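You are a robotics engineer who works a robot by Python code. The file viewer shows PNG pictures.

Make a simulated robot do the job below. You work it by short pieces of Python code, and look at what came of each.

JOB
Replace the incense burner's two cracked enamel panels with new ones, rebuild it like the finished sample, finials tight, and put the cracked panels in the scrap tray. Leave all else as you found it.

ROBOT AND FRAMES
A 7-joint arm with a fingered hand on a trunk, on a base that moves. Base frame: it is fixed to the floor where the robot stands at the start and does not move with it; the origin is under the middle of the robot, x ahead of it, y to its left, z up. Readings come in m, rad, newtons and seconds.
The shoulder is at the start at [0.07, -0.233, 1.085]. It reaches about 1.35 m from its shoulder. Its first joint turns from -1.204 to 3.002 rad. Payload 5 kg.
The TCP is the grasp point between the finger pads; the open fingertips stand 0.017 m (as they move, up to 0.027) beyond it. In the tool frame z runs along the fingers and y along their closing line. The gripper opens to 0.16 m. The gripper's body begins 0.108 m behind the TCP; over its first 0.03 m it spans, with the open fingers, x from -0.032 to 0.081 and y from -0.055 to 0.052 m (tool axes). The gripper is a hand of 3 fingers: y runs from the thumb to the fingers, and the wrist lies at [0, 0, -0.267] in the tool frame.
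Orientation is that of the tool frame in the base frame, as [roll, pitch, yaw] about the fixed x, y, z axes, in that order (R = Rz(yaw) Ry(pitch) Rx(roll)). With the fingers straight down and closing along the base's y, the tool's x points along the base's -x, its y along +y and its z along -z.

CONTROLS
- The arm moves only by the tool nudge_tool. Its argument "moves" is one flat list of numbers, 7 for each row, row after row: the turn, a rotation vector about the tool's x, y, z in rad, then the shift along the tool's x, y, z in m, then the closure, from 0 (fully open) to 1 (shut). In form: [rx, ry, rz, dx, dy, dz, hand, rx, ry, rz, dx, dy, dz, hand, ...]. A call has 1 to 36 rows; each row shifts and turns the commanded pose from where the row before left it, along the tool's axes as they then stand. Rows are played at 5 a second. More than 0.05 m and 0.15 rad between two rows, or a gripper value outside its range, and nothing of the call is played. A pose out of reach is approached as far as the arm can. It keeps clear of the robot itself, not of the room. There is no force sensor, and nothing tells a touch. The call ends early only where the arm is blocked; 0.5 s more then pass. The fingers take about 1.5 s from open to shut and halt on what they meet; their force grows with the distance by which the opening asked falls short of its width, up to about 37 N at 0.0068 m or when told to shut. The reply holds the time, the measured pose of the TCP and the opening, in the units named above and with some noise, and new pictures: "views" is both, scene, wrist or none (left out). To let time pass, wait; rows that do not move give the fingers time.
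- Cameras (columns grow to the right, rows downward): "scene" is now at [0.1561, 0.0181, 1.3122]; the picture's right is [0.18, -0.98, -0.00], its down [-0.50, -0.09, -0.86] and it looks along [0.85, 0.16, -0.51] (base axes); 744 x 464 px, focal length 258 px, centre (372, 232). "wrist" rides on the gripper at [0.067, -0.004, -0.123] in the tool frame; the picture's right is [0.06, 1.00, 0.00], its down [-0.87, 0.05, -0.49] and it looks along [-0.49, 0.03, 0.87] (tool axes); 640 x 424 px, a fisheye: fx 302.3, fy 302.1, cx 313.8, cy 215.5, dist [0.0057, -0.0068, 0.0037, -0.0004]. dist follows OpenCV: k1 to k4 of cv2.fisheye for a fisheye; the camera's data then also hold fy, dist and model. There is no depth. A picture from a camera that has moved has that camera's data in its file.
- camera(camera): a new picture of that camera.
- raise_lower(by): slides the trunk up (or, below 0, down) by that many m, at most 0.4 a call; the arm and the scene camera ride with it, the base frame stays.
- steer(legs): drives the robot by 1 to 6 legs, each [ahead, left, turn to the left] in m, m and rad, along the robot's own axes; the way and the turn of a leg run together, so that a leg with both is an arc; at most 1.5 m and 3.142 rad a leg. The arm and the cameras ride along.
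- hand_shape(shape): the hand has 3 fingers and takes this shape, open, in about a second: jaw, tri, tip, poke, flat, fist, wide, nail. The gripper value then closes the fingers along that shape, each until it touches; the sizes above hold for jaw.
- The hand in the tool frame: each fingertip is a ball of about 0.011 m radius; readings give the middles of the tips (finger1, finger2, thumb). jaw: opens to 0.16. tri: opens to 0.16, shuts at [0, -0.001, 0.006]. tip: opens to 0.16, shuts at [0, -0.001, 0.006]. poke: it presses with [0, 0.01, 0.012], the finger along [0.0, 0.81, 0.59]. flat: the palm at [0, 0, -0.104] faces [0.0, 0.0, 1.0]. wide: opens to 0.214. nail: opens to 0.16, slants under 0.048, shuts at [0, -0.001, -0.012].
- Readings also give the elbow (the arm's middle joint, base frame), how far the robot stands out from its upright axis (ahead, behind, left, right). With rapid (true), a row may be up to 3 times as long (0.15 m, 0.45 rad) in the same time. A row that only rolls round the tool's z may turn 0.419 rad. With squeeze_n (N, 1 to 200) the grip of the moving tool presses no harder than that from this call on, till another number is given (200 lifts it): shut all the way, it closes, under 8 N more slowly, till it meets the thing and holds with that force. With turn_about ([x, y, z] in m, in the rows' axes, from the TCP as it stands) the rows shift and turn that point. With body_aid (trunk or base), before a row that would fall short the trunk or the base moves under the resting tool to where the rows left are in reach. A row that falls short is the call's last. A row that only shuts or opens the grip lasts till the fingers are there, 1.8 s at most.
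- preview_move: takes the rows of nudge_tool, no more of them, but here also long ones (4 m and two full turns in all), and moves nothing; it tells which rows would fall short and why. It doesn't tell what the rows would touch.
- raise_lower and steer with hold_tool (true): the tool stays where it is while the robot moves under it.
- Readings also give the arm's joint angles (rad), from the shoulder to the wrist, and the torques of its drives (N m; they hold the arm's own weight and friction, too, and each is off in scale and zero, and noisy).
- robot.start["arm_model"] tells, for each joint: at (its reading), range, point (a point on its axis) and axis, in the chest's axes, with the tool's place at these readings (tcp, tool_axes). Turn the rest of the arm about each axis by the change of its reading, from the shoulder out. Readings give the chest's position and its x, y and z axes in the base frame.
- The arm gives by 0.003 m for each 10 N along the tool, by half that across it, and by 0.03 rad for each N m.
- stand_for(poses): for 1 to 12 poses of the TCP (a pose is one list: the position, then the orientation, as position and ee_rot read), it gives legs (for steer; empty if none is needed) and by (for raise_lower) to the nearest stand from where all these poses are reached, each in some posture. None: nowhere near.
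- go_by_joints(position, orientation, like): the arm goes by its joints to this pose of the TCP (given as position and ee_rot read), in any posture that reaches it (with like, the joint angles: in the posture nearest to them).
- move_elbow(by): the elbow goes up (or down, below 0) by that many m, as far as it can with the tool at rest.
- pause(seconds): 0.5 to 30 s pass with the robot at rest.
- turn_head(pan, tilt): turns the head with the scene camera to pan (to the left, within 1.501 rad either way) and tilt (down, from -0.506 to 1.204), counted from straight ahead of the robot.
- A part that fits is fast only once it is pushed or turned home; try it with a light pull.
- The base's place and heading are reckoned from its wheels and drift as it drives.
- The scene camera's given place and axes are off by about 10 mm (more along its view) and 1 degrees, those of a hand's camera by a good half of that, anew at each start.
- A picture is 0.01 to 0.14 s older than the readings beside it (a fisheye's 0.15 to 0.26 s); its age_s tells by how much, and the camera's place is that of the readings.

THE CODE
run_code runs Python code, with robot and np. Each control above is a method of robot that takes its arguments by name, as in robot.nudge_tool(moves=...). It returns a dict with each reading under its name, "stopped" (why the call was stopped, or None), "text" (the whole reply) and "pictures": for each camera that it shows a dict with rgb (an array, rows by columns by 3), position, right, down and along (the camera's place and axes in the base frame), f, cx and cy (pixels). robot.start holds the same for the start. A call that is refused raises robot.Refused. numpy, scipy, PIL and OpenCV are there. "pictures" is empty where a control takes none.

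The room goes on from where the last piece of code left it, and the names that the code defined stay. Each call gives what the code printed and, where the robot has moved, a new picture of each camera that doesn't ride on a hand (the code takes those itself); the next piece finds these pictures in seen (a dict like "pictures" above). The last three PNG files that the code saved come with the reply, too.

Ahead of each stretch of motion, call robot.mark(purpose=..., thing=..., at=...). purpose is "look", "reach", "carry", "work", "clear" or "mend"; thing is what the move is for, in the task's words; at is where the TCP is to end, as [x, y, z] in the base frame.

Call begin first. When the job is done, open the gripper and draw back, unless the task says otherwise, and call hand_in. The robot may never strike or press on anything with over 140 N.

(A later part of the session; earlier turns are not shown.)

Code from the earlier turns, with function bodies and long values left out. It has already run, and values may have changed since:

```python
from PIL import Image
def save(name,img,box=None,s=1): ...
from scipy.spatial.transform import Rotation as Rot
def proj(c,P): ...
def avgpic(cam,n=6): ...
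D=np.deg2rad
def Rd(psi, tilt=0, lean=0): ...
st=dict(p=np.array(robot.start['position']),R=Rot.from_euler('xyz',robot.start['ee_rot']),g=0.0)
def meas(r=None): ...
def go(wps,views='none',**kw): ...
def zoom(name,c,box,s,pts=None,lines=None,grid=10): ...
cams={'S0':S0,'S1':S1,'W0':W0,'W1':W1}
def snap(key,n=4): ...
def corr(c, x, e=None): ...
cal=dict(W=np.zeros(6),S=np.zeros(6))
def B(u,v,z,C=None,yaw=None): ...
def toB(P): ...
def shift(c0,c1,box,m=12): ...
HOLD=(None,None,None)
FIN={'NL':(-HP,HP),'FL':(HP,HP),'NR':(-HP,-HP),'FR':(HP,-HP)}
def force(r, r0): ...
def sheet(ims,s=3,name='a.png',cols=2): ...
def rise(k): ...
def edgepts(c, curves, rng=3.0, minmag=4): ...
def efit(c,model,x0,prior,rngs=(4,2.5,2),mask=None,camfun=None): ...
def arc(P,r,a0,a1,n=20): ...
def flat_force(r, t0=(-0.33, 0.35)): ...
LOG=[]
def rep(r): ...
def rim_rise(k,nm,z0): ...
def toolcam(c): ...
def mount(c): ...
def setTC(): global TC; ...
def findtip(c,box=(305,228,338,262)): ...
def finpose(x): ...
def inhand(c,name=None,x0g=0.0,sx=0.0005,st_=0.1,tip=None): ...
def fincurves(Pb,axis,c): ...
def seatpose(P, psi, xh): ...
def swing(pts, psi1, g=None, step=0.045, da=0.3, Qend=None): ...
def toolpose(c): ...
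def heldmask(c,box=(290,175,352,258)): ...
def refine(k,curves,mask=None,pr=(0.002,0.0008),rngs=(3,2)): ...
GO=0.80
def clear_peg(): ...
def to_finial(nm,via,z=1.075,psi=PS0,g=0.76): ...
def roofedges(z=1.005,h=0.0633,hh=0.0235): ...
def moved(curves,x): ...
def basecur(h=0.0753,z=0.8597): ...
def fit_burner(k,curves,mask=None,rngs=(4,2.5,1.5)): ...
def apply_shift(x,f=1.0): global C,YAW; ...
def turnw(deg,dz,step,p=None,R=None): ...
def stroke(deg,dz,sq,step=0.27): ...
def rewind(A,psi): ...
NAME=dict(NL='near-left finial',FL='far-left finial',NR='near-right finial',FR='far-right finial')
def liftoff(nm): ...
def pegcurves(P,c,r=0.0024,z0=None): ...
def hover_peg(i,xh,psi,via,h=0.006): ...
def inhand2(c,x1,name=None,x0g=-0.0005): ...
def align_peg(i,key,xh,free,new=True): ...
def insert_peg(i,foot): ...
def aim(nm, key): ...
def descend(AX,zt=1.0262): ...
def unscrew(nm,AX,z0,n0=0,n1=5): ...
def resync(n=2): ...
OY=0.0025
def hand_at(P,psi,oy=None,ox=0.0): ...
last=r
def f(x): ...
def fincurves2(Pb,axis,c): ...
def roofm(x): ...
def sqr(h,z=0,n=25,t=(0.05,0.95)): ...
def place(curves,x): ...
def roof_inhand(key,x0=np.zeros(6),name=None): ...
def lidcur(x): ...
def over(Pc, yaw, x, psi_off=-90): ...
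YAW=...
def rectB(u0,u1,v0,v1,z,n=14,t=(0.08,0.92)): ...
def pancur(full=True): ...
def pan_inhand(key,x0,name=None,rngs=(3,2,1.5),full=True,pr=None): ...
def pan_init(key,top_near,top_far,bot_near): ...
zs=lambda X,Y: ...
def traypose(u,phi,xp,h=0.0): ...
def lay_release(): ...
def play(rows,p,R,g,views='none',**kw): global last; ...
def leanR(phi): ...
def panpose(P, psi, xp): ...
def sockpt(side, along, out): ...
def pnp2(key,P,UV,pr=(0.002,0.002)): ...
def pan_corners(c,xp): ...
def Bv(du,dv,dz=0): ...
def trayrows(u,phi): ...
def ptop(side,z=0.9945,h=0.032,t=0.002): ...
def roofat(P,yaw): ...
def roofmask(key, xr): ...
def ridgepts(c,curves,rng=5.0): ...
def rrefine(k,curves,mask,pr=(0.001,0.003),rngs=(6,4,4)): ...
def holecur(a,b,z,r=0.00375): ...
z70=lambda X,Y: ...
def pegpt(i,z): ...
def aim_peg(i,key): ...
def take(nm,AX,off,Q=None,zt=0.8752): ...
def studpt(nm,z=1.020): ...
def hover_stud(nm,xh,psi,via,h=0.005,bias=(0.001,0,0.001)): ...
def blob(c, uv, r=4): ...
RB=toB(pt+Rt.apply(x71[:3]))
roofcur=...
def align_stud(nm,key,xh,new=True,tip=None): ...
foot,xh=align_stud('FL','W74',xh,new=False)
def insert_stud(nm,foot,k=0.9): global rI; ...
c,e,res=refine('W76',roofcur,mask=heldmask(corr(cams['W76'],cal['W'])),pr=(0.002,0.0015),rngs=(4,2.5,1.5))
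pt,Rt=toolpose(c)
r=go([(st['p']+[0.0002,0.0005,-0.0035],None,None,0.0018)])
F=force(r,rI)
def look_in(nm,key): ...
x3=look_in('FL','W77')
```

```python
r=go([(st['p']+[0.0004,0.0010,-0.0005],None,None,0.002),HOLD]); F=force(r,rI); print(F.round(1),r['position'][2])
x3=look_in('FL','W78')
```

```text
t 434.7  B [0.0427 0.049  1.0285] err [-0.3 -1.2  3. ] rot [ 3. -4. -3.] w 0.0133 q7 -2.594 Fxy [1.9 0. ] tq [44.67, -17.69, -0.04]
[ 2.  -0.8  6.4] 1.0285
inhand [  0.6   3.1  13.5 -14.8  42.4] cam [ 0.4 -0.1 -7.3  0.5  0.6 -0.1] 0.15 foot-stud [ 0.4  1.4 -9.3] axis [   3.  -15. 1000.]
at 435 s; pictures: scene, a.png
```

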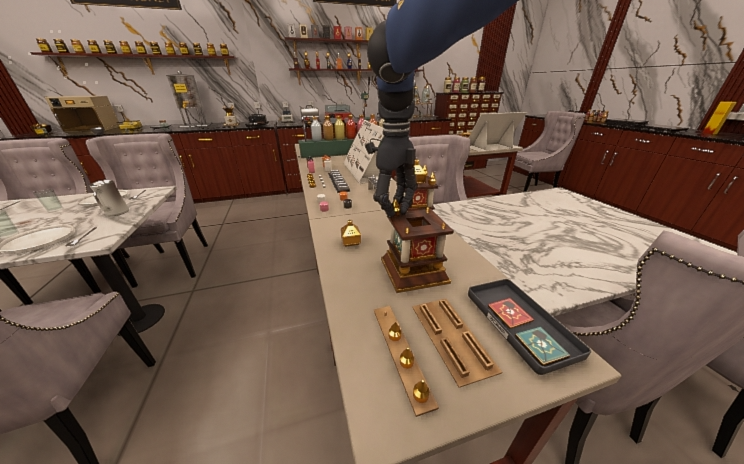

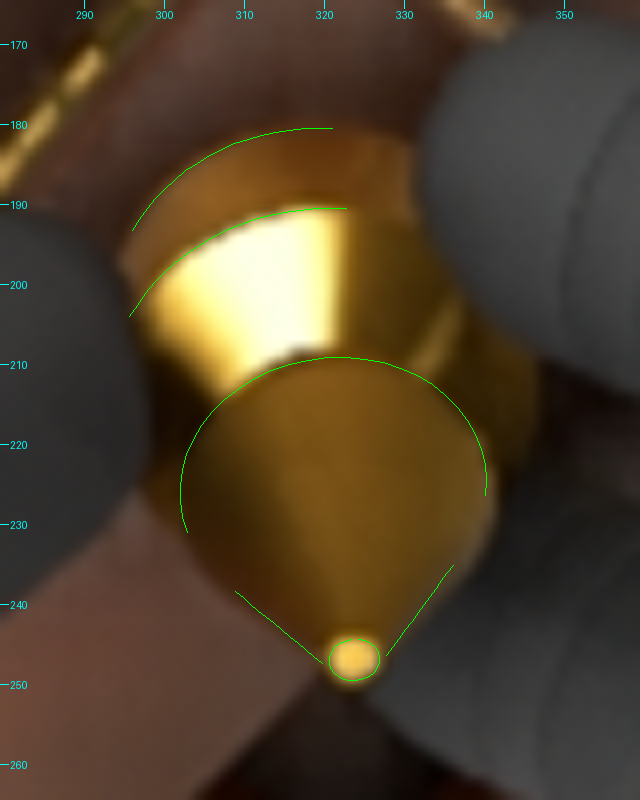

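```python
def turnc(deg,dz,step=0.27,o=(0,0.003,0.0055)):
    p=st['p']; R=st['R']; n=max(2,int(np.ceil(abs(D(deg))/step))+1); o=np.array(o); A=p+R.apply(o); wps=[]
    w=np.ones(n); w[0]=w[-1]=0.5; f=np.cumsum(w)/w.sum()
    for q in f:
        Q=Rot.from_euler('z',D(deg)*q)*R; wps.append((A+[0,0,dz*q]-Q.apply(o),Q,None,0.14,0.44))
    st['psi']+=deg
    return wps
AXF=st['p']+st['R'].apply([0,0.003,0.0055]); print(toB(AXF))
robot.mark(purpose='work',thing=NAME['FL'],at=list(B(*FIN['FL'],1.026)))
r=go(turnc(-315,-0.0007),rapid=True); print(force(r,rI).round(1))
r=robot.pause(seconds=0.5) if False else None
x3=look_in('FL','W79')
save('b.png',cams['W79']['rgb'],s=2)
```

```text
[0.0453 0.0474 1.0201]
t 439.5  B [0.0418 0.0458 1.0273] err [ 0.5 -2.1  2.5] rot [ 2. -7. -8.] w 0.0133 q7 2.704 Fxy [ 1.1 -2. ] tq [51.02, -13.59, -0.04]
[ 7.5 -6.9  0.5]
inhand [  0.1   3.5  13.8 -25.   44.6] cam [-5.3 -0.2 53.2  0.4  0.8 -0.2] 0.16 foot-stud [ -0.2   1.1 -11.4] axis [  10.   -9. 1000.]
at 439 s; pictures: scene, a.png, b.png
```

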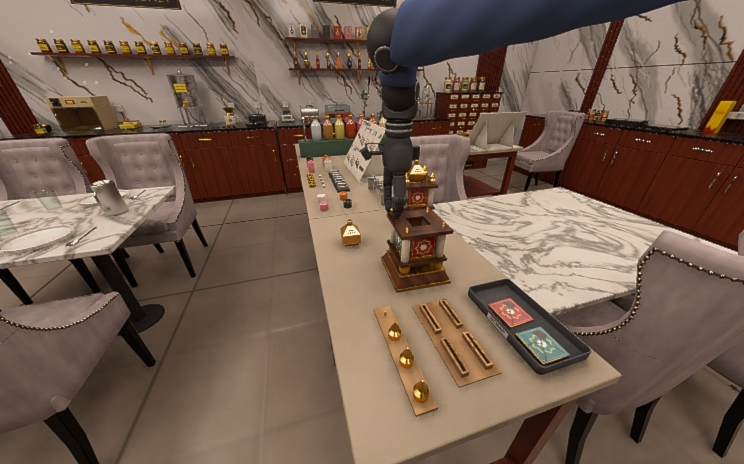

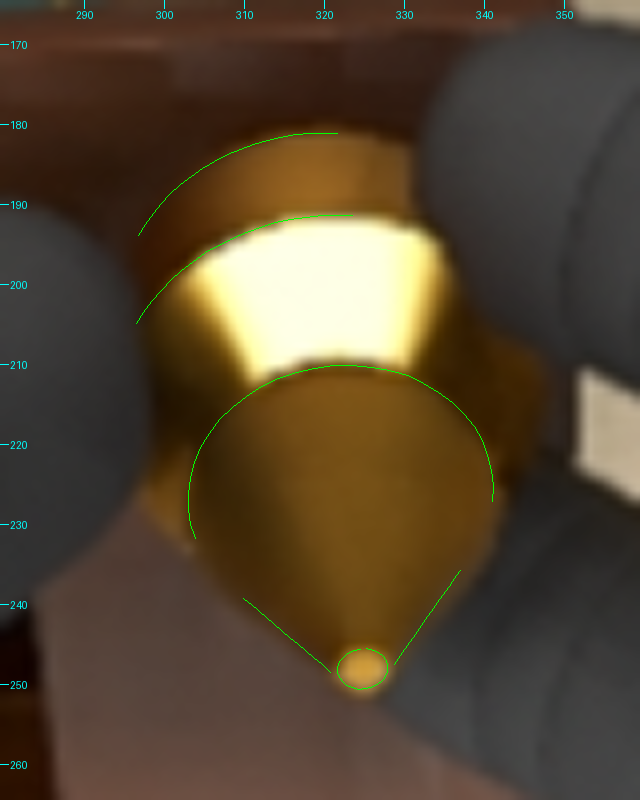

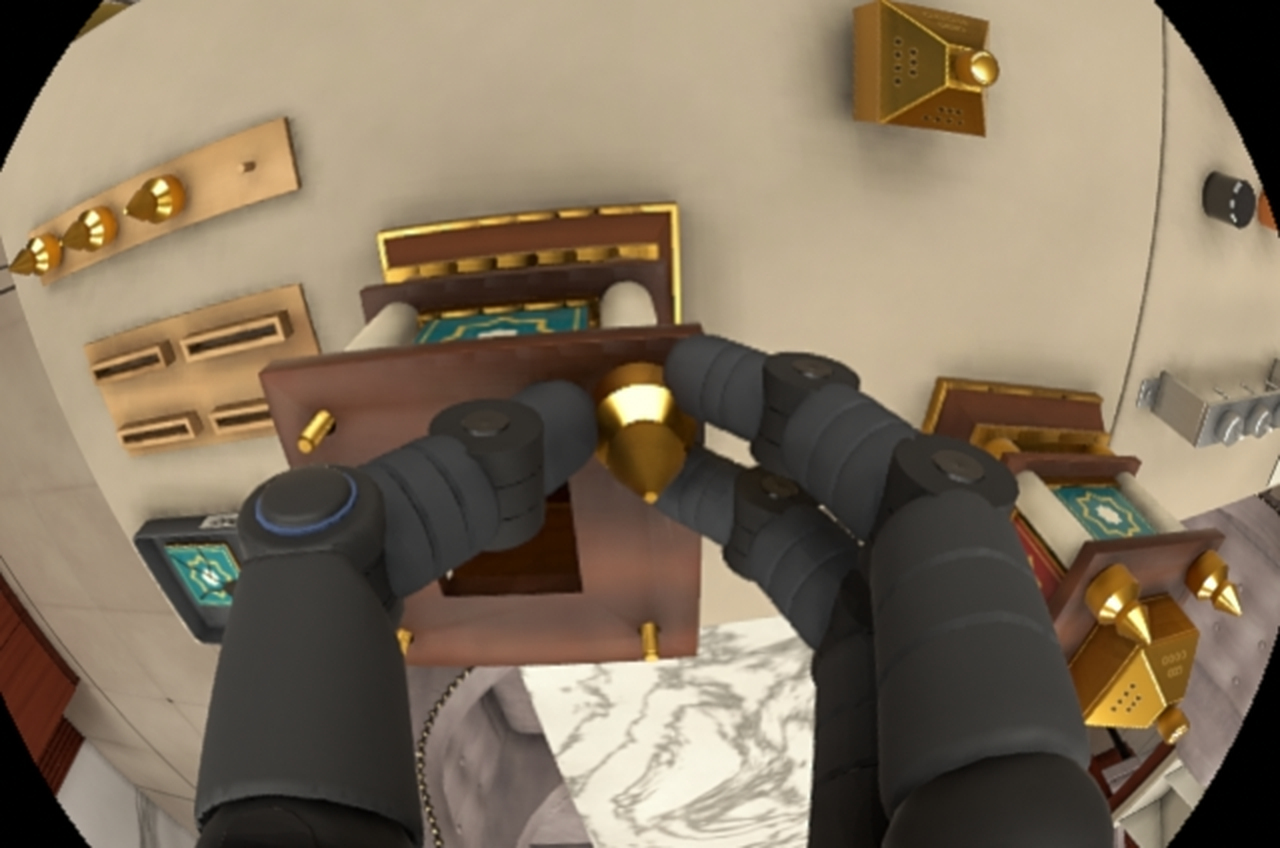

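```python
print(last['fingertips'])
def stroke2(deg,dz,sq=16,step=0.27):
    return go([(None,None,1.0)]+turnc(deg,dz,step,o=(0,OY,0.0055)),rapid=True,squeeze_n=sq)
zc=st['p'][2]
r=rewind([AXF[0],AXF[1],zc+0.0005],240); ra=r
r=stroke2(-315,-0.0008); print(last['fingertips'])
```

```text
[[0.0145, 0.0181, 0.0059], [-0.0156, 0.0156, 0.0071], [-0.0002, -0.0184, 0.0037]]
t 443.9  B [0.0448 0.0478 1.0261] err [ 1.5 -1.1  0.8] rot [ 5. -8.  3.] w 0.0328 q7 -2.396 Fxy [-0.4 -0.4] tq [43.87, -20.52, 0.0]
t 449.8  B [0.043  0.0479 1.0249] err [0.1 0.2 0.4] rot [ 6. -8. -7.] w 0.0149 q7 2.7 Fxy [-0.   0.2] tq [54.76, -17.1, -0.02]
[[0.0145, 0.016, 0.0065], [-0.015, 0.0167, 0.0061], [-0.0001, -0.019, 0.0046]]
at 450 s; pictures: scene
```

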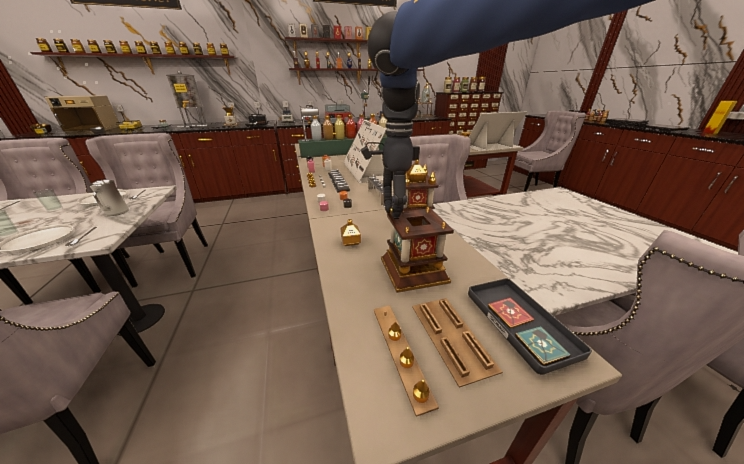

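```python
x3=look_in('FL','W80')
for k in (3,4):
    r=rewind([AXF[0],AXF[1],zc+0.0012],240)
    r=stroke2(-315,-0.0008)
    x3=look_in('FL','W8%d'%(k-2))
```

```text
inhand [ -0.8   3.1  13.  -14.4   7.4] cam [-2.9 -3.1  6.8  0.3  1.   1.1] 0.16 foot-stud [ -0.    1.5 -12.2] axis [   1.  -15. 1000.]
t 454.2  B [0.0448 0.0501 1.0287] err [0.6 1.  2.7] rot [ 6. -3.  4.] w 0.0316 q7 -2.395 Fxy [-0.1 -0.3] tq [45.42, -21.31, -0.02]
t 460.1  B [0.0414 0.0473 1.0269] err [-1.1 -1.   1.7] rot [ 5. -7. -6.] w 0.0153 q7 2.698 Fxy [-0.8 -0.2] tq [54.31, -18.44, -0.16]
inhand [-0.1  3.2 14.4 -4.6 14.7] cam [-3.4 -5.8 10.3  2.3  1.3  1.1] 0.17 foot-stud [ -0.4   1.5 -12. ] axis [   3.   -1. 1000.]
t 464.6  B [0.0431 0.0486 1.0296] err [-0.4 -1.1  3.6] rot [ 7. -6. -0.] w 0.0325 q7 -2.389 Fxy [ 0.3 -0.4] tq [44.06, -21.11, 0.05]
t 470.4  B [0.0424 0.0472 1.0318] err [-0.1 -0.7  6.6] rot [ 5. -6. -7.] w 0.0145 q7 2.695 Fxy [ 0.9 -2.4] tq [52.26, -15.21, -0.25]
inhand [ 0.1  2.8 17.1 -1.  -0.2] cam [-1.7 -0.4 50.2  0.8  0.5  0.8] 0.16 foot-stud [ -0.1   2.2 -11.2] axis [  -7.   -3. 1000.]
at 470 s; pictures: scene, a.png
```

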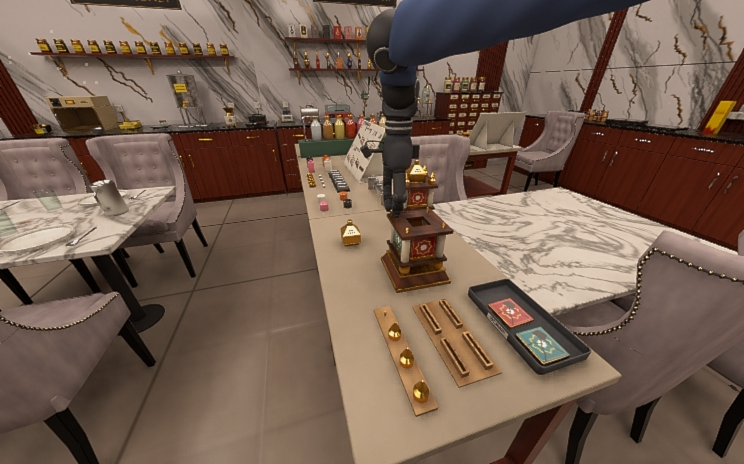

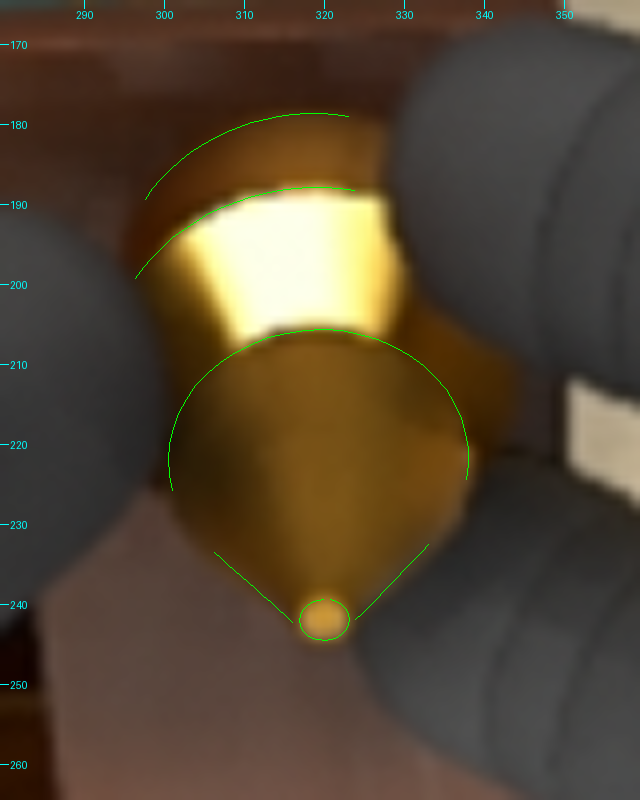

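```python
for k,c in cams.items():
    if 'tcp' in c:
        b=toB(c['tcp'][0])
        if np.hypot(abs(b[0])-0.046,abs(b[1])-0.046)<0.012:
            a=c['along']; print(k,b,round(np.degrees(np.arctan2(a[1],a[0]))),'w',round(c['tips'][0][1]-c['tips'][2][1],3))
for L in LOG[:60]:
    b=toB(L[3]['position']); print(L[3]['t'],b.round(4),round(np.degrees(L[3]['ee_rot'][2])),L[3]['gripper_width'],L[3]['joint angles'][6],L[3]['joint torques'][6])
```

```text
W8 [0.0477 0.0431 1.0863] -74 w 0.068
W9 [0.0459 0.0455 1.0247] -82 w 0.063
W10 [0.0464 0.0469 1.0298] -82 w 0.034
W11 [0.0454 0.0463 1.0248] -82 w 0.062
U0 [ 0.0441 -0.0445  1.0284] -122 w 0.037
U1 [ 0.044  -0.0432  1.0278] -121 w 0.036
U2 [ 0.0446 -0.0428  1.0286] -122 w 0.036
tmp0 [0.0453 0.0477 1.0268] -111 w 0.036
W12 [0.0458 0.0478 1.0249] -82 w 0.062
W13 [0.0464 0.0464 1.0274] -81 w 0.06
W14 [0.045  0.0467 1.0267] -82 w 0.06
W15 [0.0442 0.0485 1.0295] -87 w 0.06
W16 [0.046  0.0481 1.0721] -93 w 0.034
W20 [-0.0473  0.0474  1.0746] -61 w 0.06
U3 [ 0.0446 -0.0428  1.0285] -121 w 0.037
W21 [-0.0469  0.0477  1.0288] -122 w 0.036
W22 [-0.0475  0.0461  1.0658] -91 w 0.034
W25 [-0.0499 -0.0453  1.0761] -69 w 0.055
U4 [ 0.0443 -0.0432  1.0309] -122 w 0.036
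W26 [-0.0461 -0.0434  1.0652] -114 w 0.034
W29 [ 0.0444 -0.045   1.0759] -69 w 0.054
W30 [ 0.045  -0.0434  1.0654] -122 w 0.034
W74 [0.044  0.0492 1.0469] -114 w 0.036
W75 [0.0419 0.0481 1.0368] -113 w 0.036
W76 [0.0432 0.0485 1.0313] -113 w 0.036
W77 [0.0427 0.0489 1.0285] -113 w 0.036
W78 [0.0427 0.049  1.0285] -113 w 0.036
W79 [0.0418 0.0458 1.0273] -68 w 0.037
W80 [0.043  0.0479 1.0249] -71 w 0.035
W81 [0.0414 0.0473 1.0269] -71 w 0.037
W82 [0.0424 0.0472 1.0318] -71 w 0.034
89.4 [0.0462 0.0469 1.031 ] 65 0.0399 -2.674 -0.05
93.3 [0.0442 0.0485 1.0295] 90 0.0398 2.878 -0.15
94.8 [0.0458 0.0466 1.0305] 90 0.0178 2.876 -0.07
96.9 [0.0457 0.0436 1.0305] -152 0.0165 0.976 -0.04
99.0 [0.0479 0.0471 1.0312] -34 0.0164 -1.028 0.03
101.1 [0.0452 0.0472 1.033 ] 84 0.0164 -2.958 0.02
101.9 [0.045  0.0482 1.0378] 84 0.0171 -2.958 0.04
103.3 [0.046  0.0481 1.0721] 84 0.0168 -2.978 0.01
106.8 [-0.1387  0.1249  0.9272] -64 0.0168 -0.18 -0.17
108.2 [-0.14    0.1254  0.8911] -64 0.0168 -0.168 0.0
109.2 [-0.1392  0.1243  0.8828] -64 0.0168 -0.169 0.09
109.9 [-0.1399  0.1246  0.8754] -64 0.0171 -0.168 -0.14
111.1 [-0.1393  0.1233  0.8757] -64 0.0314 -0.168 -0.03
112.0 [-0.1392  0.1222  0.9203] -64 0.0346 -0.183 -0.19
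115.5 [-0.0473  0.0474  1.0746] 115 0.0378 2.623 -0.11
116.6 [-0.0468  0.047   1.0247] 115 0.0326 2.672 -0.01
122.1 [-0.0473  0.0475  1.0258] 55 0.016 -2.447 -0.06
126.4 [-0.0473  0.0458  1.0268] 115 0.0325 2.625 -0.13
132.3 [-0.0475  0.048   1.0293] 55 0.0158 -2.464 0.12
136.7 [-0.0472  0.0451  1.028 ] 115 0.0327 2.621 -0.06
142.2 [-0.0467  0.048   1.0278] 55 0.0149 -2.438 -0.05
146.6 [-0.0479  0.0465  1.0267] 115 0.0323 2.628 -0.11
152.0 [-0.0462  0.0484  1.0285] 55 0.0146 -2.454 -0.05
152.6 [-0.0469  0.0477  1.0288] 55 0.0147 -2.452 -0.07
153.2 [-0.0459  0.047   1.0296] 55 0.015 -2.449 0.03
157.6 [-0.0477  0.0462  1.0287] 115 0.0314 2.623 -0.12
160.8 [-0.0446  0.0421  1.0298] -125 0.0132 0.618 -0.03
162.5 [-0.0425  0.0446  1.0293] -55 0.0128 -0.543 0.01
164.0 [-0.0449  0.049   1.0306] 15 0.0126 -1.761 0.04
165.5 [-0.0472  0.0473  1.0326] 85 0.0126 -2.923 0.02
166.1 [-0.0469  0.0469  1.0367] 85 0.0125 -2.923 0.01
167.4 [-0.0475  0.0461  1.0658] 85 0.0125 -2.943 -0.12
172.0 [-0.2039  0.1161  0.8951] -134 0.0129 1.173 -0.07
173.1 [-0.2013  0.1167  0.88  ] -134 0.0129 1.173 0.01
173.8 [-0.2004  0.1165  0.8751] -134 0.0129 1.171 -0.01
175.5 [-0.2011  0.1192  0.8745] -134 0.0336 1.175 0.03
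176.6 [-0.2017  0.118   0.9453] -134 0.0316 1.154 -0.16
179.7 [-0.0499 -0.0453  1.0761] 108 0.0316 2.597 0.0
180.8 [-0.0468 -0.0455  1.027 ] 108 0.0316 2.648 -0.07
186.6 [-0.0465 -0.0431  1.0276] 63 0.0148 -2.765 0.11
191.2 [-0.0465 -0.0469  1.0286] 108 0.0327 2.601 -0.23
196.9 [-0.0462 -0.0449  1.0288] 63 0.0169 -2.773 -0.14
201.5 [-0.0481 -0.0472  1.0278] 107 0.0342 2.599 -0.13
207.1 [-0.0476 -0.0452  1.029 ] 63 0.0145 -2.759 -0.07
211.8 [-0.0471 -0.0459  1.0299] 108 0.0322 2.602 -0.07
217.4 [-0.0474 -0.0431  1.03  ] 63 0.0142 -2.775 0.14
222.0 [-0.0468 -0.0446  1.0286] 108 0.0334 2.594 -0.09
227.7 [-0.0473 -0.0423  1.031 ] 63 0.0173 -2.782 0.09
228.5 [-0.0482 -0.0427  1.0348] 63 0.0155 -2.784 -0.08
230.0 [-0.0461 -0.0434  1.0652] 63 0.0156 -2.812 -0.13
234.3 [-0.263   0.116   0.8913] -134 0.0155 1.278 0.0
235.4 [-0.2616  0.1132  0.8812] -134 0.0154 1.274 -0.09
236.0 [-0.2619  0.1138  0.8753] -134 0.0154 1.276 -0.03
237.2 [-0.262   0.1139  0.8753] -134 0.0332 1.276 -0.03
238.3 [-0.2625  0.1148  0.946 ] -134 0.0332 1.251 -0.03
241.9 [ 0.0444 -0.045   1.0759] 108 0.0332 2.47 -0.12
243.1 [ 0.0438 -0.0457  1.0254] 100 0.0332 2.649 -0.11
248.7 [ 0.0441 -0.0445  1.0284] 55 0.0158 -2.728 0.0
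253.2 [ 0.0437 -0.0461  1.0265] 100 0.0334 2.583 -0.01
258.9 [ 0.044  -0.0432  1.0278] 55 0.0161 -2.728 0.02
at 470 s; pictures: none, as the robot has not moved
```

```python
def fin_height(nm,key,name=None,roof0=False):
    cur=roofcur if not roof0 else [Rot.from_euler('z',D(YAW)).apply(L)+B(0,0,RB[2]) for L in sqr(0.0639,n=50,t=(0.01,0.99))+sqr(0.0243,n=16,t=(.08,.92))]
    c0=corr(cams[key],cal['W']); hm=heldmask(c0); best=None
    for y0 in (-0.05,-0.025,0,0.025,0.05):
        e,sd,res=efit(c0,lambda x:cur,np.array([0,0,y0,0,0,0.]),[0.0015,0.0015,0.05,0.003,0.003,0.001],mask=hm,camfun=lambda x:corr(c0,np.zeros(6),x),rngs=(5,3,2,1.5))
        cc=corr(c0,np.zeros(6),e); E=edgepts(cc,cur,2.0); n=sum(int((ok&hm(u)&(np.linalg.norm(proj(cc,L)-u,axis=1)<0.5)).sum()) for L,(u,_,ok) in zip(cur,E))
        if best is None or n>best[0]: best=(n,e,cc)
    n,e,c=best; v=(c['position']-studpt(nm))*[1,1,0]; v/=np.linalg.norm(v); t=np.array([-v[1],v[0],0])
    f=lambda x: fincurves(studpt(nm,RB[2])+t*x[1]+[0,0,x[0]],np.array([0,0,1.]),c)[1:4]
    bb=None
    for h0 in (0,0.003):
        x,sd,res=efit(c,f,[h0,0],[0.01,0.002],rngs=(3,2,1.5))
        if bb is None or res<bb[1]: bb=(x,res)
    x,res=bb
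    print(key,'n',n,'cam',(e*1000).round(1),'height mm',round(x[0]*1000,2),'side',round(x[1]*1000,2),round(res,2))
    if name:
        uv=proj(c,studpt(nm,1.025))[0].round().astype(int); zoom(name,c,(uv[0]-60,uv[1]-65,uv[0]+60,uv[1]+55),5,lines=f(x)+cur)
    return x[0]
ims=[]
for k in ['W9','W11','W12','W13','W14','W15','W79','W80','W81','W82']:
    fin_height('FL',k,'a.png',roof0=int(k[1:])<60); ims.append(np.array(Image.open('a.png')))
sheet([ims[i] for i in (0,5,6,7,8,9)],s=1,cols=3)
```

```text
W9 n 121 cam [-0.2 -0.3  4.4 -2.6  2.2  0.4] height mm 0.91 side -0.38 0.2
W11 n 131 cam [-9.1 -5.8 30.3 -2.4  1.9  1.9] height mm -0.75 side 0.0 0.3
W12 n 120 cam [-1.2  0.6  2.7 -0.8  0.5  0.7] height mm 1.91 side -0.22 0.27
W13 n 125 cam [-3.7  0.  -4.5 -2.8  1.6  0.5] height mm 1.45 side -0.34 0.24
W14 n 135 cam [-5.5 -3.1 20.9 -2.3  1.   0.2] height mm 1.13 side 0.13 0.3
W15 n 121 cam [-7.5  0.5 -1.2 -0.3 -0.3 -1.6] height mm -0.42 side 0.3 0.16
W79 n 136 cam [-5.3 -0.2 53.2  0.4  0.8 -0.2] height mm 1.33 side -0.48 0.33
W80 n 142 cam [-2.8 -3.1  6.9  0.3  1.   1.1] height mm 0.46 side -0.39 0.44
W81 n 143 cam [-3.3 -5.9 10.4  2.3  1.3  1.1] height mm 0.16 side -0.17 0.43
W82 n 138 cam [-1.3 -0.3 50.5  0.8  0.5  0.9] height mm -0.07 side -0.61 0.17
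at 470 s; pictures: a.png
```

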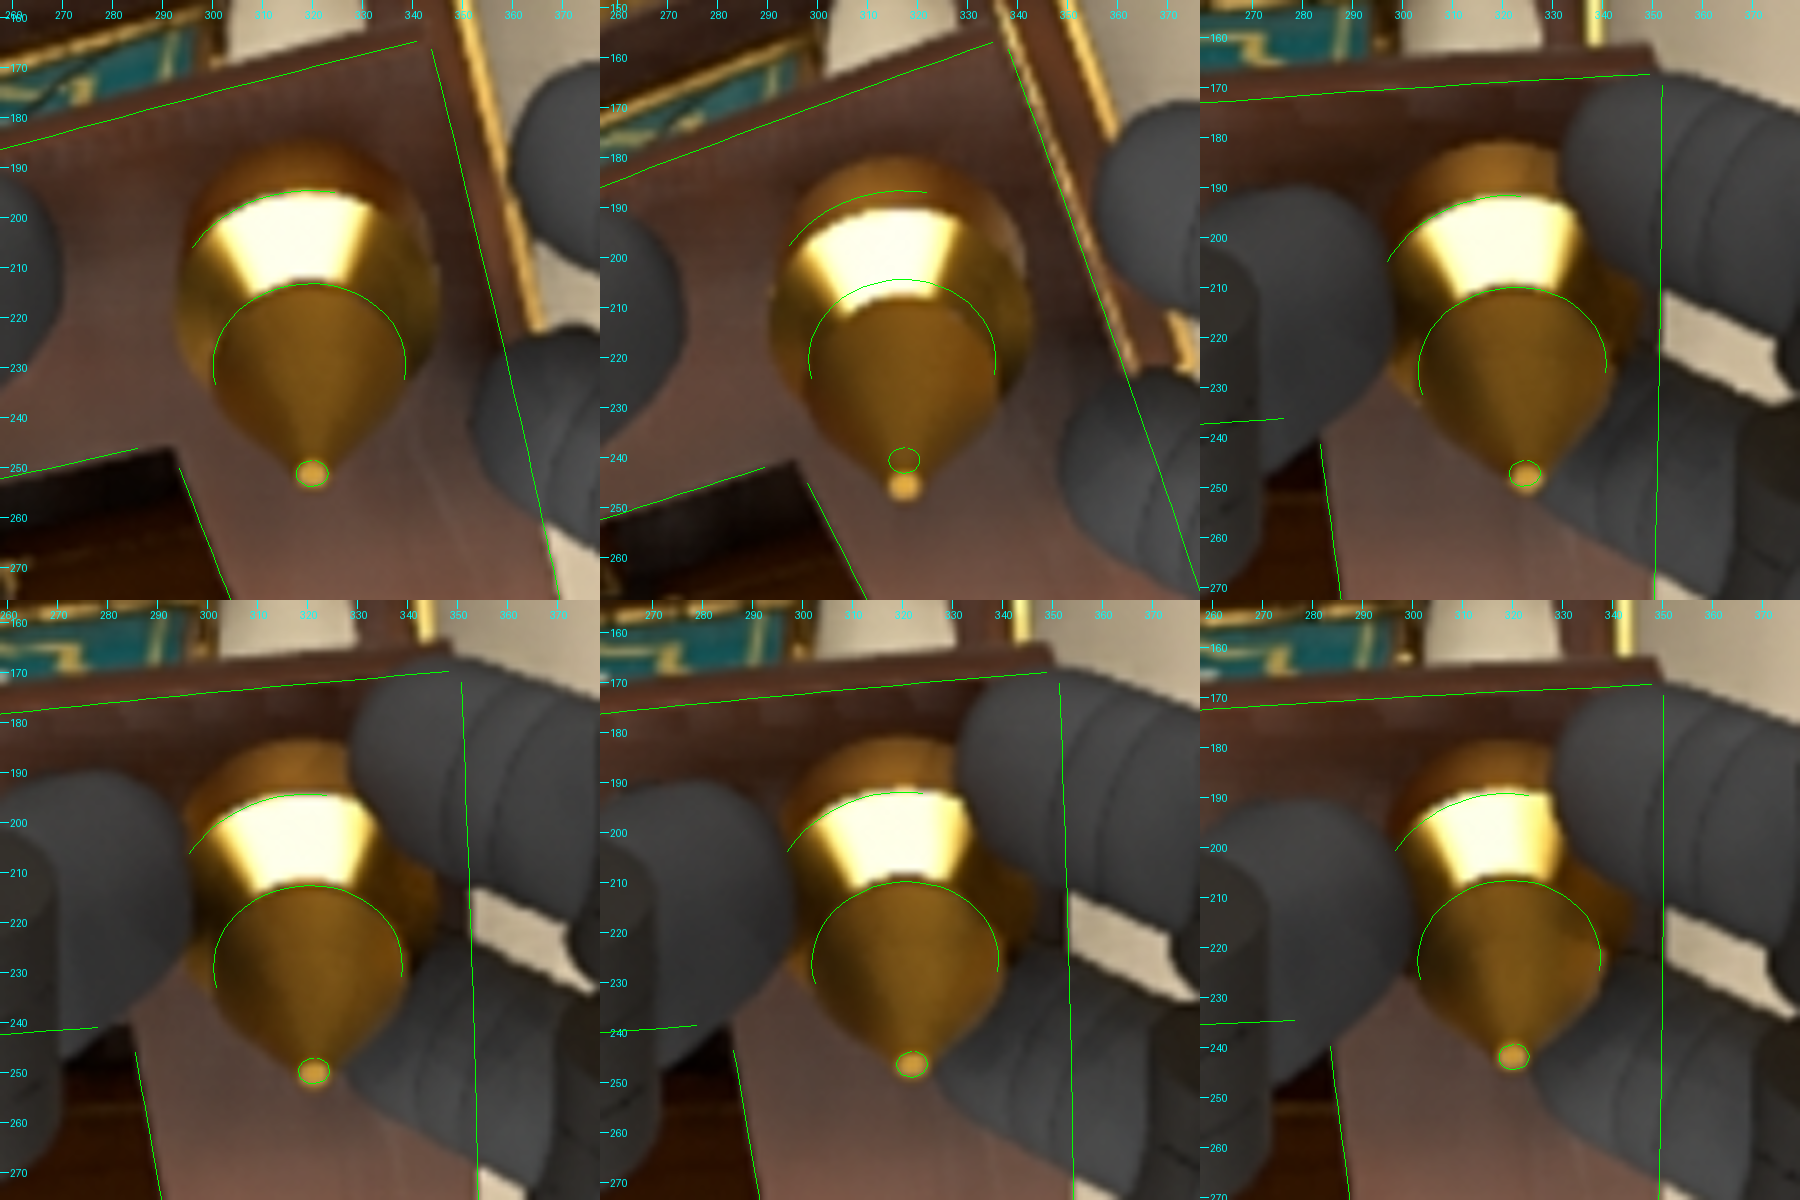

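```python
s=avgpic('scene',8); cams['S7']=s
def bshift(k1,k0='S6'):
    ref=shift(cams[k0],cams[k1],(470,280,590,372)); 
    a=shift(cams[k0],cams[k1],(388,276,406,294),m=6); b=shift(cams[k0],cams[k1],(438,268,456,288),m=6); d=shift(cams[k0],cams[k1],(376,248,392,268),m=6)
    print('tray',ref.round(2),'NL corner',(a-ref)[:2].round(2),'NR corner',(b-ref)[:2].round(2),'FL corner',(d-ref)[:2].round(2))
bshift('S7')
sheet([cams['S6']['rgb'][190:295,375:460],s['rgb'][190:295,375:460]],s=8)
print(last['text'])
```

```text
tray [ 0.15 -0.01  0.99] NL corner [-0.04  0.13] NR corner [0.06 0.02] FL corner [-0.17  0.13]
t: 470.4
position: [0.7588, 0.0797, 1.0318]
ee_rot: [3.135, -0.003, 1.826]
gripper_width: 0.0145
shape: tri
fingertips: [[0.0151, 0.0154, 0.0055], [-0.0147, 0.0171, 0.0053], [-0.0002, -0.0184, 0.0048]]
joint angles: [2.299, 0.143, -2.014, 1.567, -1.253, 0.71, 2.695]
joint torques: [52.26, 7.17, 18.99, -15.21, 0.33, 0.7, -0.25]
elbow: [0.5019, -0.279, 1.4466]
joints allow a turn about the tool's z of: [0.349, -6.109]
trunk travel left (down, up): [-0.475, 0.465]
robot x, y, heading: [0.0018, -0.0018, 0.002]
stands out: [0.832, 0.28, 0.28, 0.369]
chest position: [0.0059, -0.0029, 1.0846]
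chest axes: [[1.0, 0.0, -0.0047], [0.0001, 1.0, 0.002], [0.0047, -0.002, 1.0]]
head pan, tilt: [0.183, 0.532]
at 470 s; pictures: a.png
```

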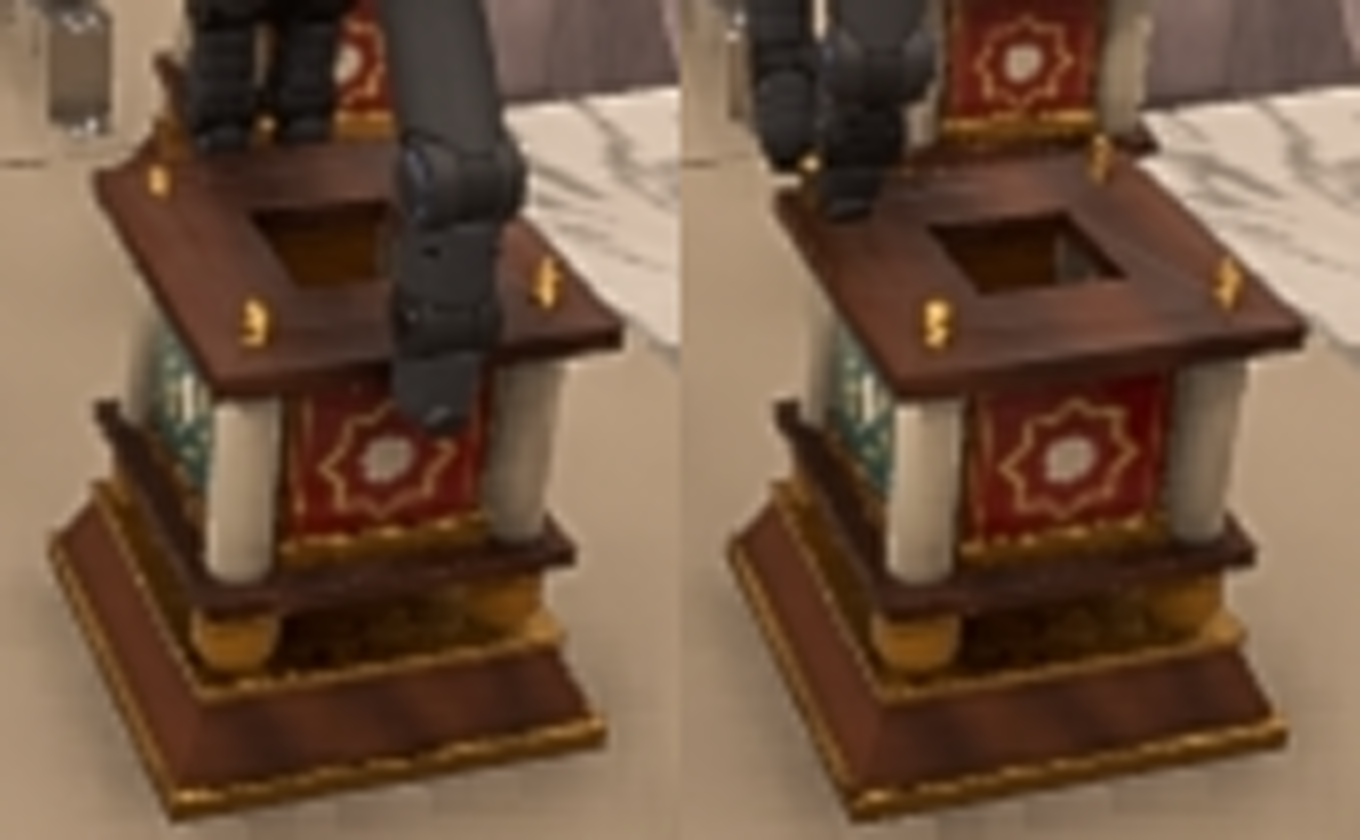

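```python
def tq7(n=4):
    out=[last['joint torques'][6]]
    for _ in range(n): out.append(robot.preview_move(moves=[0,0,0,0,0,0,st['g']]).get('joint torques',[np.nan]*7)[6])
    return out
print(tq7(2), robot.camera(camera='scene').keys())
r=rewind([AXF[0],AXF[1],zc-0.0022],60)
dz=1.0252-r['position'][2]; print('dz',dz)
```

```text
[-0.25, nan, nan] dict_keys(['stopped', 'text', 'taken', 'pictures'])
t 473.2  B [0.0469 0.0465 1.0268] err [-0.3  1.1  4.2] rot [ 6. -4.  5.] w 0.0333 q7 0.552 Fxy [0.3 0.4] tq [47.67, -19.96, -0.04]
dz -0.0016000000000000458
at 473 s; pictures: scene
```

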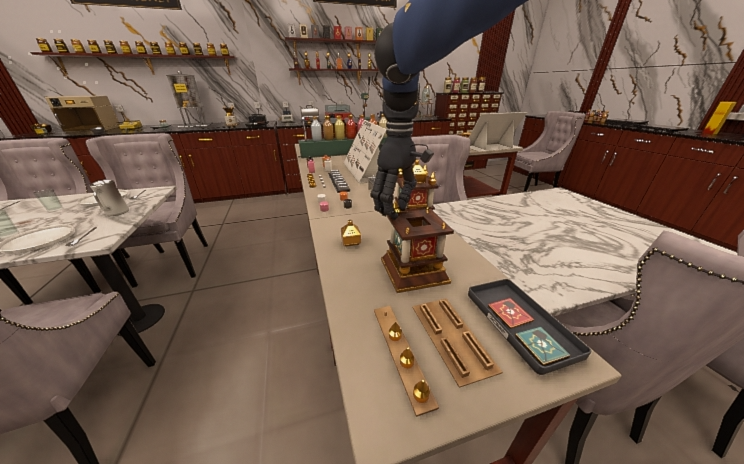

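```python
r=go([(st['p']+[0,0,dz],None,None),(None,None,1.0)]+turnc(-30,-0.0001,0.2,o=(0,OY,0.0055)),rapid=True,squeeze_n=25)
r=go(turnc(-30,-0.0001,0.2,o=(0,OY,0.0055)),rapid=True)
print(last['fingertips'])
s=avgpic('scene',6); cams['S8']=s; bshift('S8')
```

```text
t 475.7  B [0.0461 0.0449 1.0265] err [0.5 0.2 4. ] rot [ 6. -6. -7.] w 0.0145 q7 0.972 Fxy [3.  0.9] tq [52.36, -18.29, -0.05]
t 476.9  B [0.0452 0.0443 1.0254] err [ 1.1 -0.4  3. ] rot [  8. -10.  -4.] w 0.0146 q7 1.447 Fxy [ 2.2 -1. ] tq [53.62, -18.03, -0.16]
[[0.0149, 0.0152, 0.0058], [-0.0153, 0.0148, 0.0059], [-0.0001, -0.0187, 0.0039]]
tray [0.18 0.03 0.99] NL corner [-0.11  0.19] NR corner [0.02 0.02] FL corner [-0.22  0.12]
at 477 s; pictures: scene
```

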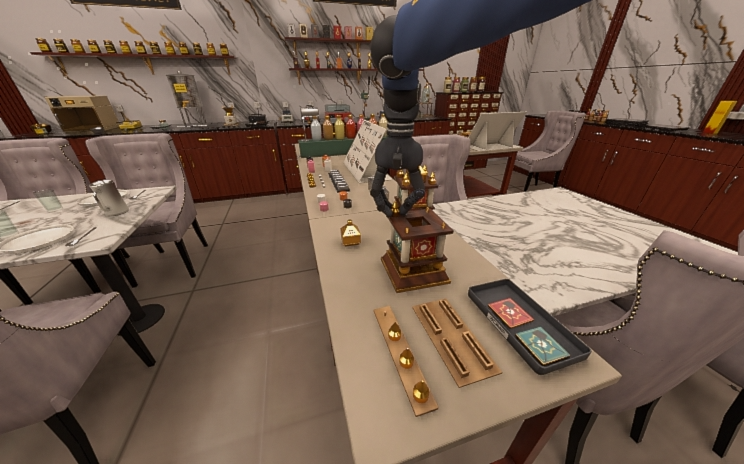

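```python
def samp(n=4):
    global last
    t=[last['joint torques'][6]]; rz=[(meas(last)[1]*st['R'].inv()).as_rotvec()[2]]
    for _ in range(n):
        last=robot.nudge_tool(moves=[0,0,0,0,0,0,st['g']],views='none'); t.append(last['joint torques'][6]); rz.append((meas(last)[1]*st['R'].inv()).as_rotvec()[2])
    print('t',last['t'],'tq7',t,'mean %.2f'%np.mean(t),'rz',(np.array(rz)*1000).round(0)); return np.mean(t)
r=go(turnc(-75,-0.0002,0.25,o=(0,OY,0.0055)),rapid=True); samp(3)
snap('W83'); fin_height('FL','W83','a.png')
```

```text
t 478.6  B [0.0426 0.0461 1.0255] err [ 0.5 -1.6  3.3] rot [ 4. -6. -8.] w 0.0145 q7 2.693 Fxy [-0.5 -5.5] tq [54.54, -18.19, -0.05]
t 479.4 tq7 [-0.05, -0.09, -0.02, 0.1] mean -0.01 rz [-8. -8. -7. -7.]
W83 n 139 cam [-4.3 -1.4 -9.1  1.2  0.1  0.9] height mm 2.79 side -0.48 0.09
at 479 s; pictures: scene, a.png
```

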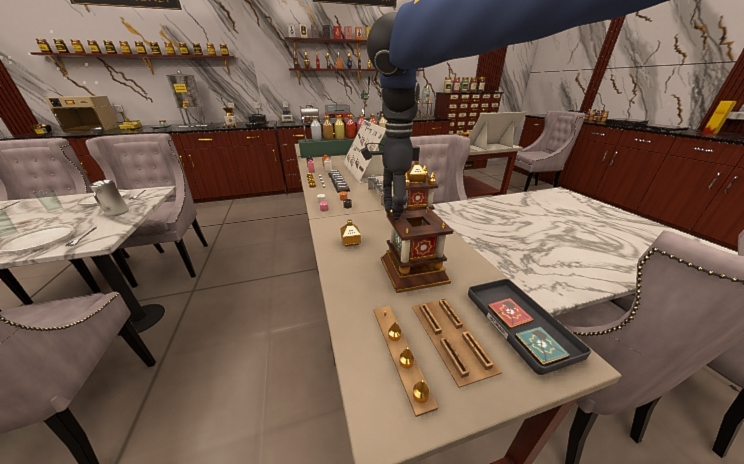

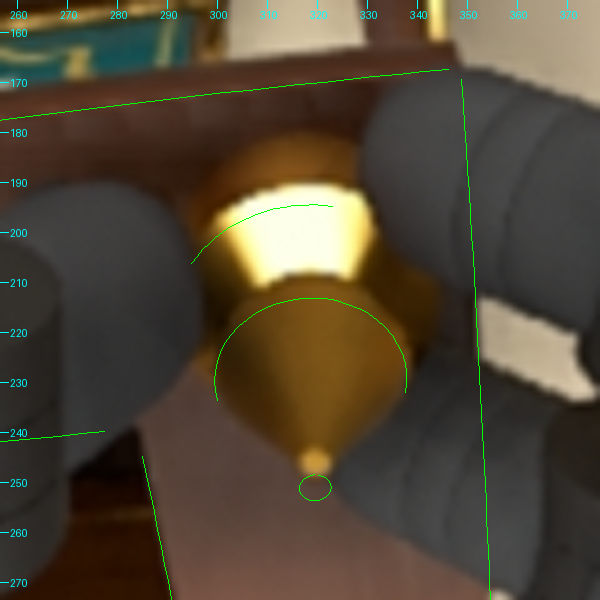

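```python
def fin_height(nm,key,name=None,roof0=False):
    cur=roofcur if not roof0 else [Rot.from_euler('z',D(YAW)).apply(L)+B(0,0,RB[2]) for L in sqr(0.0639,n=50,t=(0.01,0.99))+sqr(0.0243,n=16,t=(.08,.92))]
    c0=corr(cams[key],cal['W']); hm=heldmask(c0); best=None
    def inl(cc,cur,hm,t=0.5): return sum(int((ok&hm(u)&(np.linalg.norm(proj(cc,L)-u,axis=1)<t)).sum()) for L,(u,_,ok) in zip(cur,edgepts(cc,cur,2.0)))
    for y0 in (-0.05,-0.025,0,0.025,0.05):
        e,sd,res=efit(c0,lambda x:cur,np.array([0,0,y0,0,0,0.]),[0.0015,0.0015,0.05,0.003,0.003,0.001],mask=hm,camfun=lambda x:corr(c0,np.zeros(6),x),rngs=(5,3,2,1.5))
        cc=corr(c0,np.zeros(6),e); n=inl(cc,cur,hm)
        if best is None or n>best[0]: best=(n,e,cc)
    n,e,c=best; v=(c['position']-studpt(nm))*[1,1,0]; v/=np.linalg.norm(v); t=np.array([-v[1],v[0],0])
    f=lambda x: fincurves(studpt(nm,RB[2])+t*x[1]+[0,0,x[0]],np.array([0,0,1.]),c)[1:4]
    bb=None
    for h0 in (-0.002,0,0.002,0.004):
        x,sd,res=efit(c,f,[h0,0],[0.01,0.002],rngs=(3,2,1.5)); m=inl(c,f(x),lambda u:np.ones(len(u),bool),0.8)
        if bb is None or m>bb[1]: bb=(x,m)
    x,m=bb
    print(key,'n',n,'cam',(e*1000).round(1),'height mm',round(x[0]*1000,2),'side',round(x[1]*1000,2),m)
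    if name:
        uv=proj(c,studpt(nm,1.025))[0].round().astype(int); zoom(name,c,(uv[0]-60,uv[1]-65,uv[0]+60,uv[1]+55),5,lines=f(x)+cur)
    return x[0]
for k in ['W9','W11','W12','W13','W14','W15','W78','W79','W80','W81','W82','W83']: fin_height('FL',k,roof0=int(k[1:])<60)
r=rewind([AXF[0],AXF[1]-0.0003,st['p'][2]],165); dz=np.clip(1.0252-r['position'][2],-0.002,0.002)
r=go([(st['p']+[0,0,dz],None,None),(None,None,1.0)]+turnc(-120,-0.0003,0.27,o=(0,OY,0.0055)),rapid=True,squeeze_n=20); samp(3)
```

```text
W9 n 121 cam [-0.2 -0.3  4.4 -2.6  2.2  0.4] height mm 0.91 side -0.38 65
W11 n 131 cam [-9.1 -5.8 30.3 -2.4  1.9  1.9] height mm -0.8 side 0.01 61
W12 n 120 cam [-1.2  0.6  2.7 -0.8  0.5  0.7] height mm 1.9 side -0.22 66
W13 n 125 cam [-3.7  0.  -4.5 -2.8  1.6  0.5] height mm 1.43 side -0.35 65
W14 n 135 cam [-5.5 -3.1 20.9 -2.3  1.   0.2] height mm 1.13 side 0.13 64
W15 n 121 cam [-7.5  0.5 -1.2 -0.3 -0.3 -1.6] height mm 3.37 side 0.31 66
W78 n 104 cam [ 0.4 -0.  -7.7  0.5  0.6 -0.1] height mm 3.4 side -0.08 48
W79 n 136 cam [-5.3 -0.2 53.2  0.4  0.8 -0.2] height mm 1.89 side -0.53 56
W80 n 142 cam [-2.8 -3.1  6.9  0.3  1.   1.1] height mm 0.46 side -0.39 59
W81 n 143 cam [-3.3 -5.9 10.4  2.3  1.3  1.1] height mm 0.04 side -0.13 59
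W82 n 138 cam [-1.3 -0.3 50.5  0.8  0.5  0.9] height mm -1.23 side -0.16 45
W83 n 139 cam [-4.3 -1.4 -9.1  1.2  0.1  0.9] height mm -0.86 side -0.57 54
t 483.3  B [0.0459 0.049  1.0276] err [-0.8 -0.4  5.4] rot [ 6. -8. -1.] w 0.0327 q7 -1.091 Fxy [ 0.  -0.2] tq [45.07, -21.53, 0.06]
t 487.0  B [0.0452 0.0439 1.0266] err [-0.4 -1.1  4.7] rot [  6. -10.  -2.] w 0.0141 q7 0.616 Fxy [-2.8 -3. ] tq [54.6, -20.21, 0.18]
t 487.9 tq7 [0.18, 0.04, 0.21, 0.26] mean 0.17 rz [-2. -2. -2. -2.]
at 488 s; pictures: scene
```

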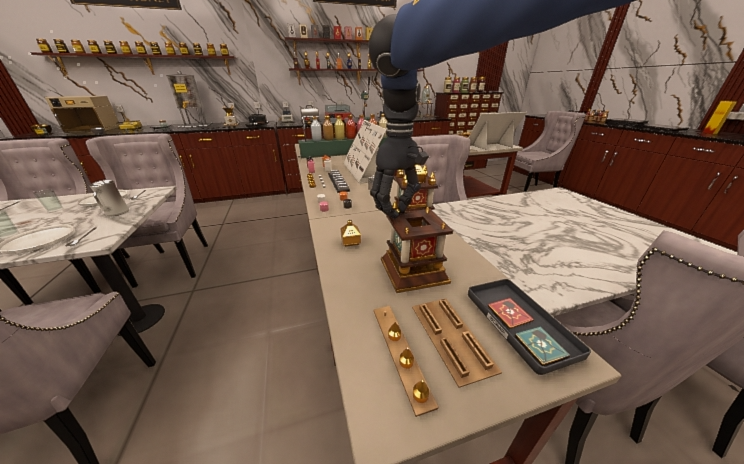

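```python
r=go(turnc(-30,0,0.18,o=(0,OY,0.0055)),rapid=True); samp(3); print(last['fingertips'])
s=avgpic('scene',6); cams['S8']=s; bshift('S8')
```

```text
t 489.1  B [0.0438 0.0452 1.0252] err [-1.1  0.1  3.3] rot [ 5. -4. -0.] w 0.0141 q7 1.124 Fxy [-3.6 -0.7] tq [55.38, -20.54, 0.27]
t 490.0 tq7 [0.27, 0.12, 0.21, 0.27] mean 0.22 rz [-0. -0. -0. -0.]
[[0.0148, 0.0146, 0.0064], [-0.0152, 0.0171, 0.0065], [-0.0004, -0.0193, 0.0036]]
tray [ 0.22 -0.08  0.99] NL corner [-0.1  0.2] NR corner [-0.04  0.09] FL corner [-0.22  0.16]
at 490 s; pictures: scene
```

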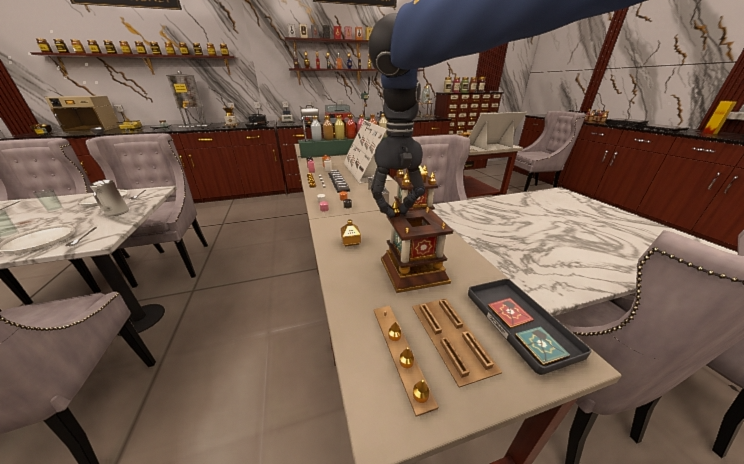

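```python
r=go([HOLD]+turnc(-14,0,0.12,o=(0,OY,0.0055)),squeeze_n=28); samp(3); print(last['fingertips'])
s=avgpic('scene',6); cams['S8']=s; bshift('S8')
```

```text
t 491.3  B [0.0442 0.0448 1.0256] err [-0.   0.   3.7] rot [ 4. -3.  6.] w 0.0141 q7 1.353 Fxy [-3.5 -0.5] tq [57.54, -21.07, 0.07]
t 492.1 tq7 [0.07, 0.2, 0.32, 0.31] mean 0.23 rz [6. 3. 3. 3.]
[[0.015, 0.0141, 0.0065], [-0.0147, 0.0171, 0.0059], [-0.0004, -0.0193, 0.0036]]
tray [ 0.44 -0.23  0.98] NL corner [-0.36  0.27] NR corner [-0.27  0.18] FL corner [-0.44  0.22]
at 492 s; pictures: scene
```

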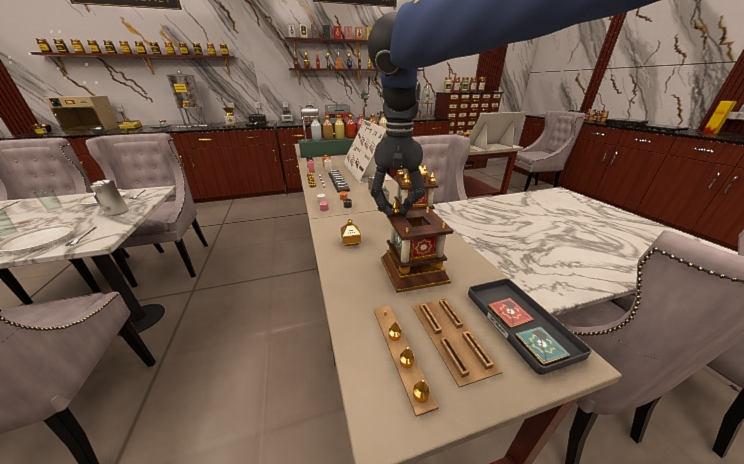

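```python
def resync_z():
    pass
def leave_to_peg(nm0,nm,i,Q=None,psi=46):
    robot.mark(purpose='clear',thing=NAME[nm0],at=list(st['p']+[0,0,0.05]))
    go([(None,None,GO)])
    robot.mark(purpose='reach',thing=NAME[nm],at=list(pegpt(i,0.8755)))
    Qe=Rd(psi) if Q is None else Q; ez=last['position'][2]-st['p'][2]
    G=pegpt(i,0.8755)-Qe.apply([0,OY,0]); T=G-Qe.apply([0,0,0.046])-[0,0,ez*0.6]
    p0=st['p'].copy(); p1=p0+[0,0,0.042]
    first=[(p0+[0,0,0.012],None,None,0.015),(p1,None,None,0.03)]
    st['p']=p1
    w=swing([p1+[0,0,0.04],T-Qe.apply([0,0,0.165]),T-Qe.apply([0,0,0.03]),T],psi,g=0.77,step=0.045,da=0.3,Qend=Q)
    st['p']=p0
    return first+w+[HOLD,HOLD]
w=leave_to_peg('FL','NL',3); r=go(w,rapid=True)
snap('W84'); AX,off=aim_peg(3,'W84'); save('b.png',cams['W84']['rgb'],s=2)
```

```text
t 493.5  B [0.0445 0.0453 1.0279] err [0.1 0.5 6. ] rot [ 4. -5.  0.] w 0.0312 q7 1.356 Fxy [-0.2 -0.3] tq [52.18, -16.37, -0.05]
t 497.4  B [-0.2006  0.1207  0.922 ] err [0.9 2.1 4.1] rot [ 5. -5. -5.] w 0.035 q7 1.185 Fxy [ 0.  -0.4] tq [39.87, -12.82, 0.01]
finial shift [2.  0.6] 0.2 hand-cmd [1.3 1.7 4.7]
at 497 s; pictures: scene, a.png, b.png
```

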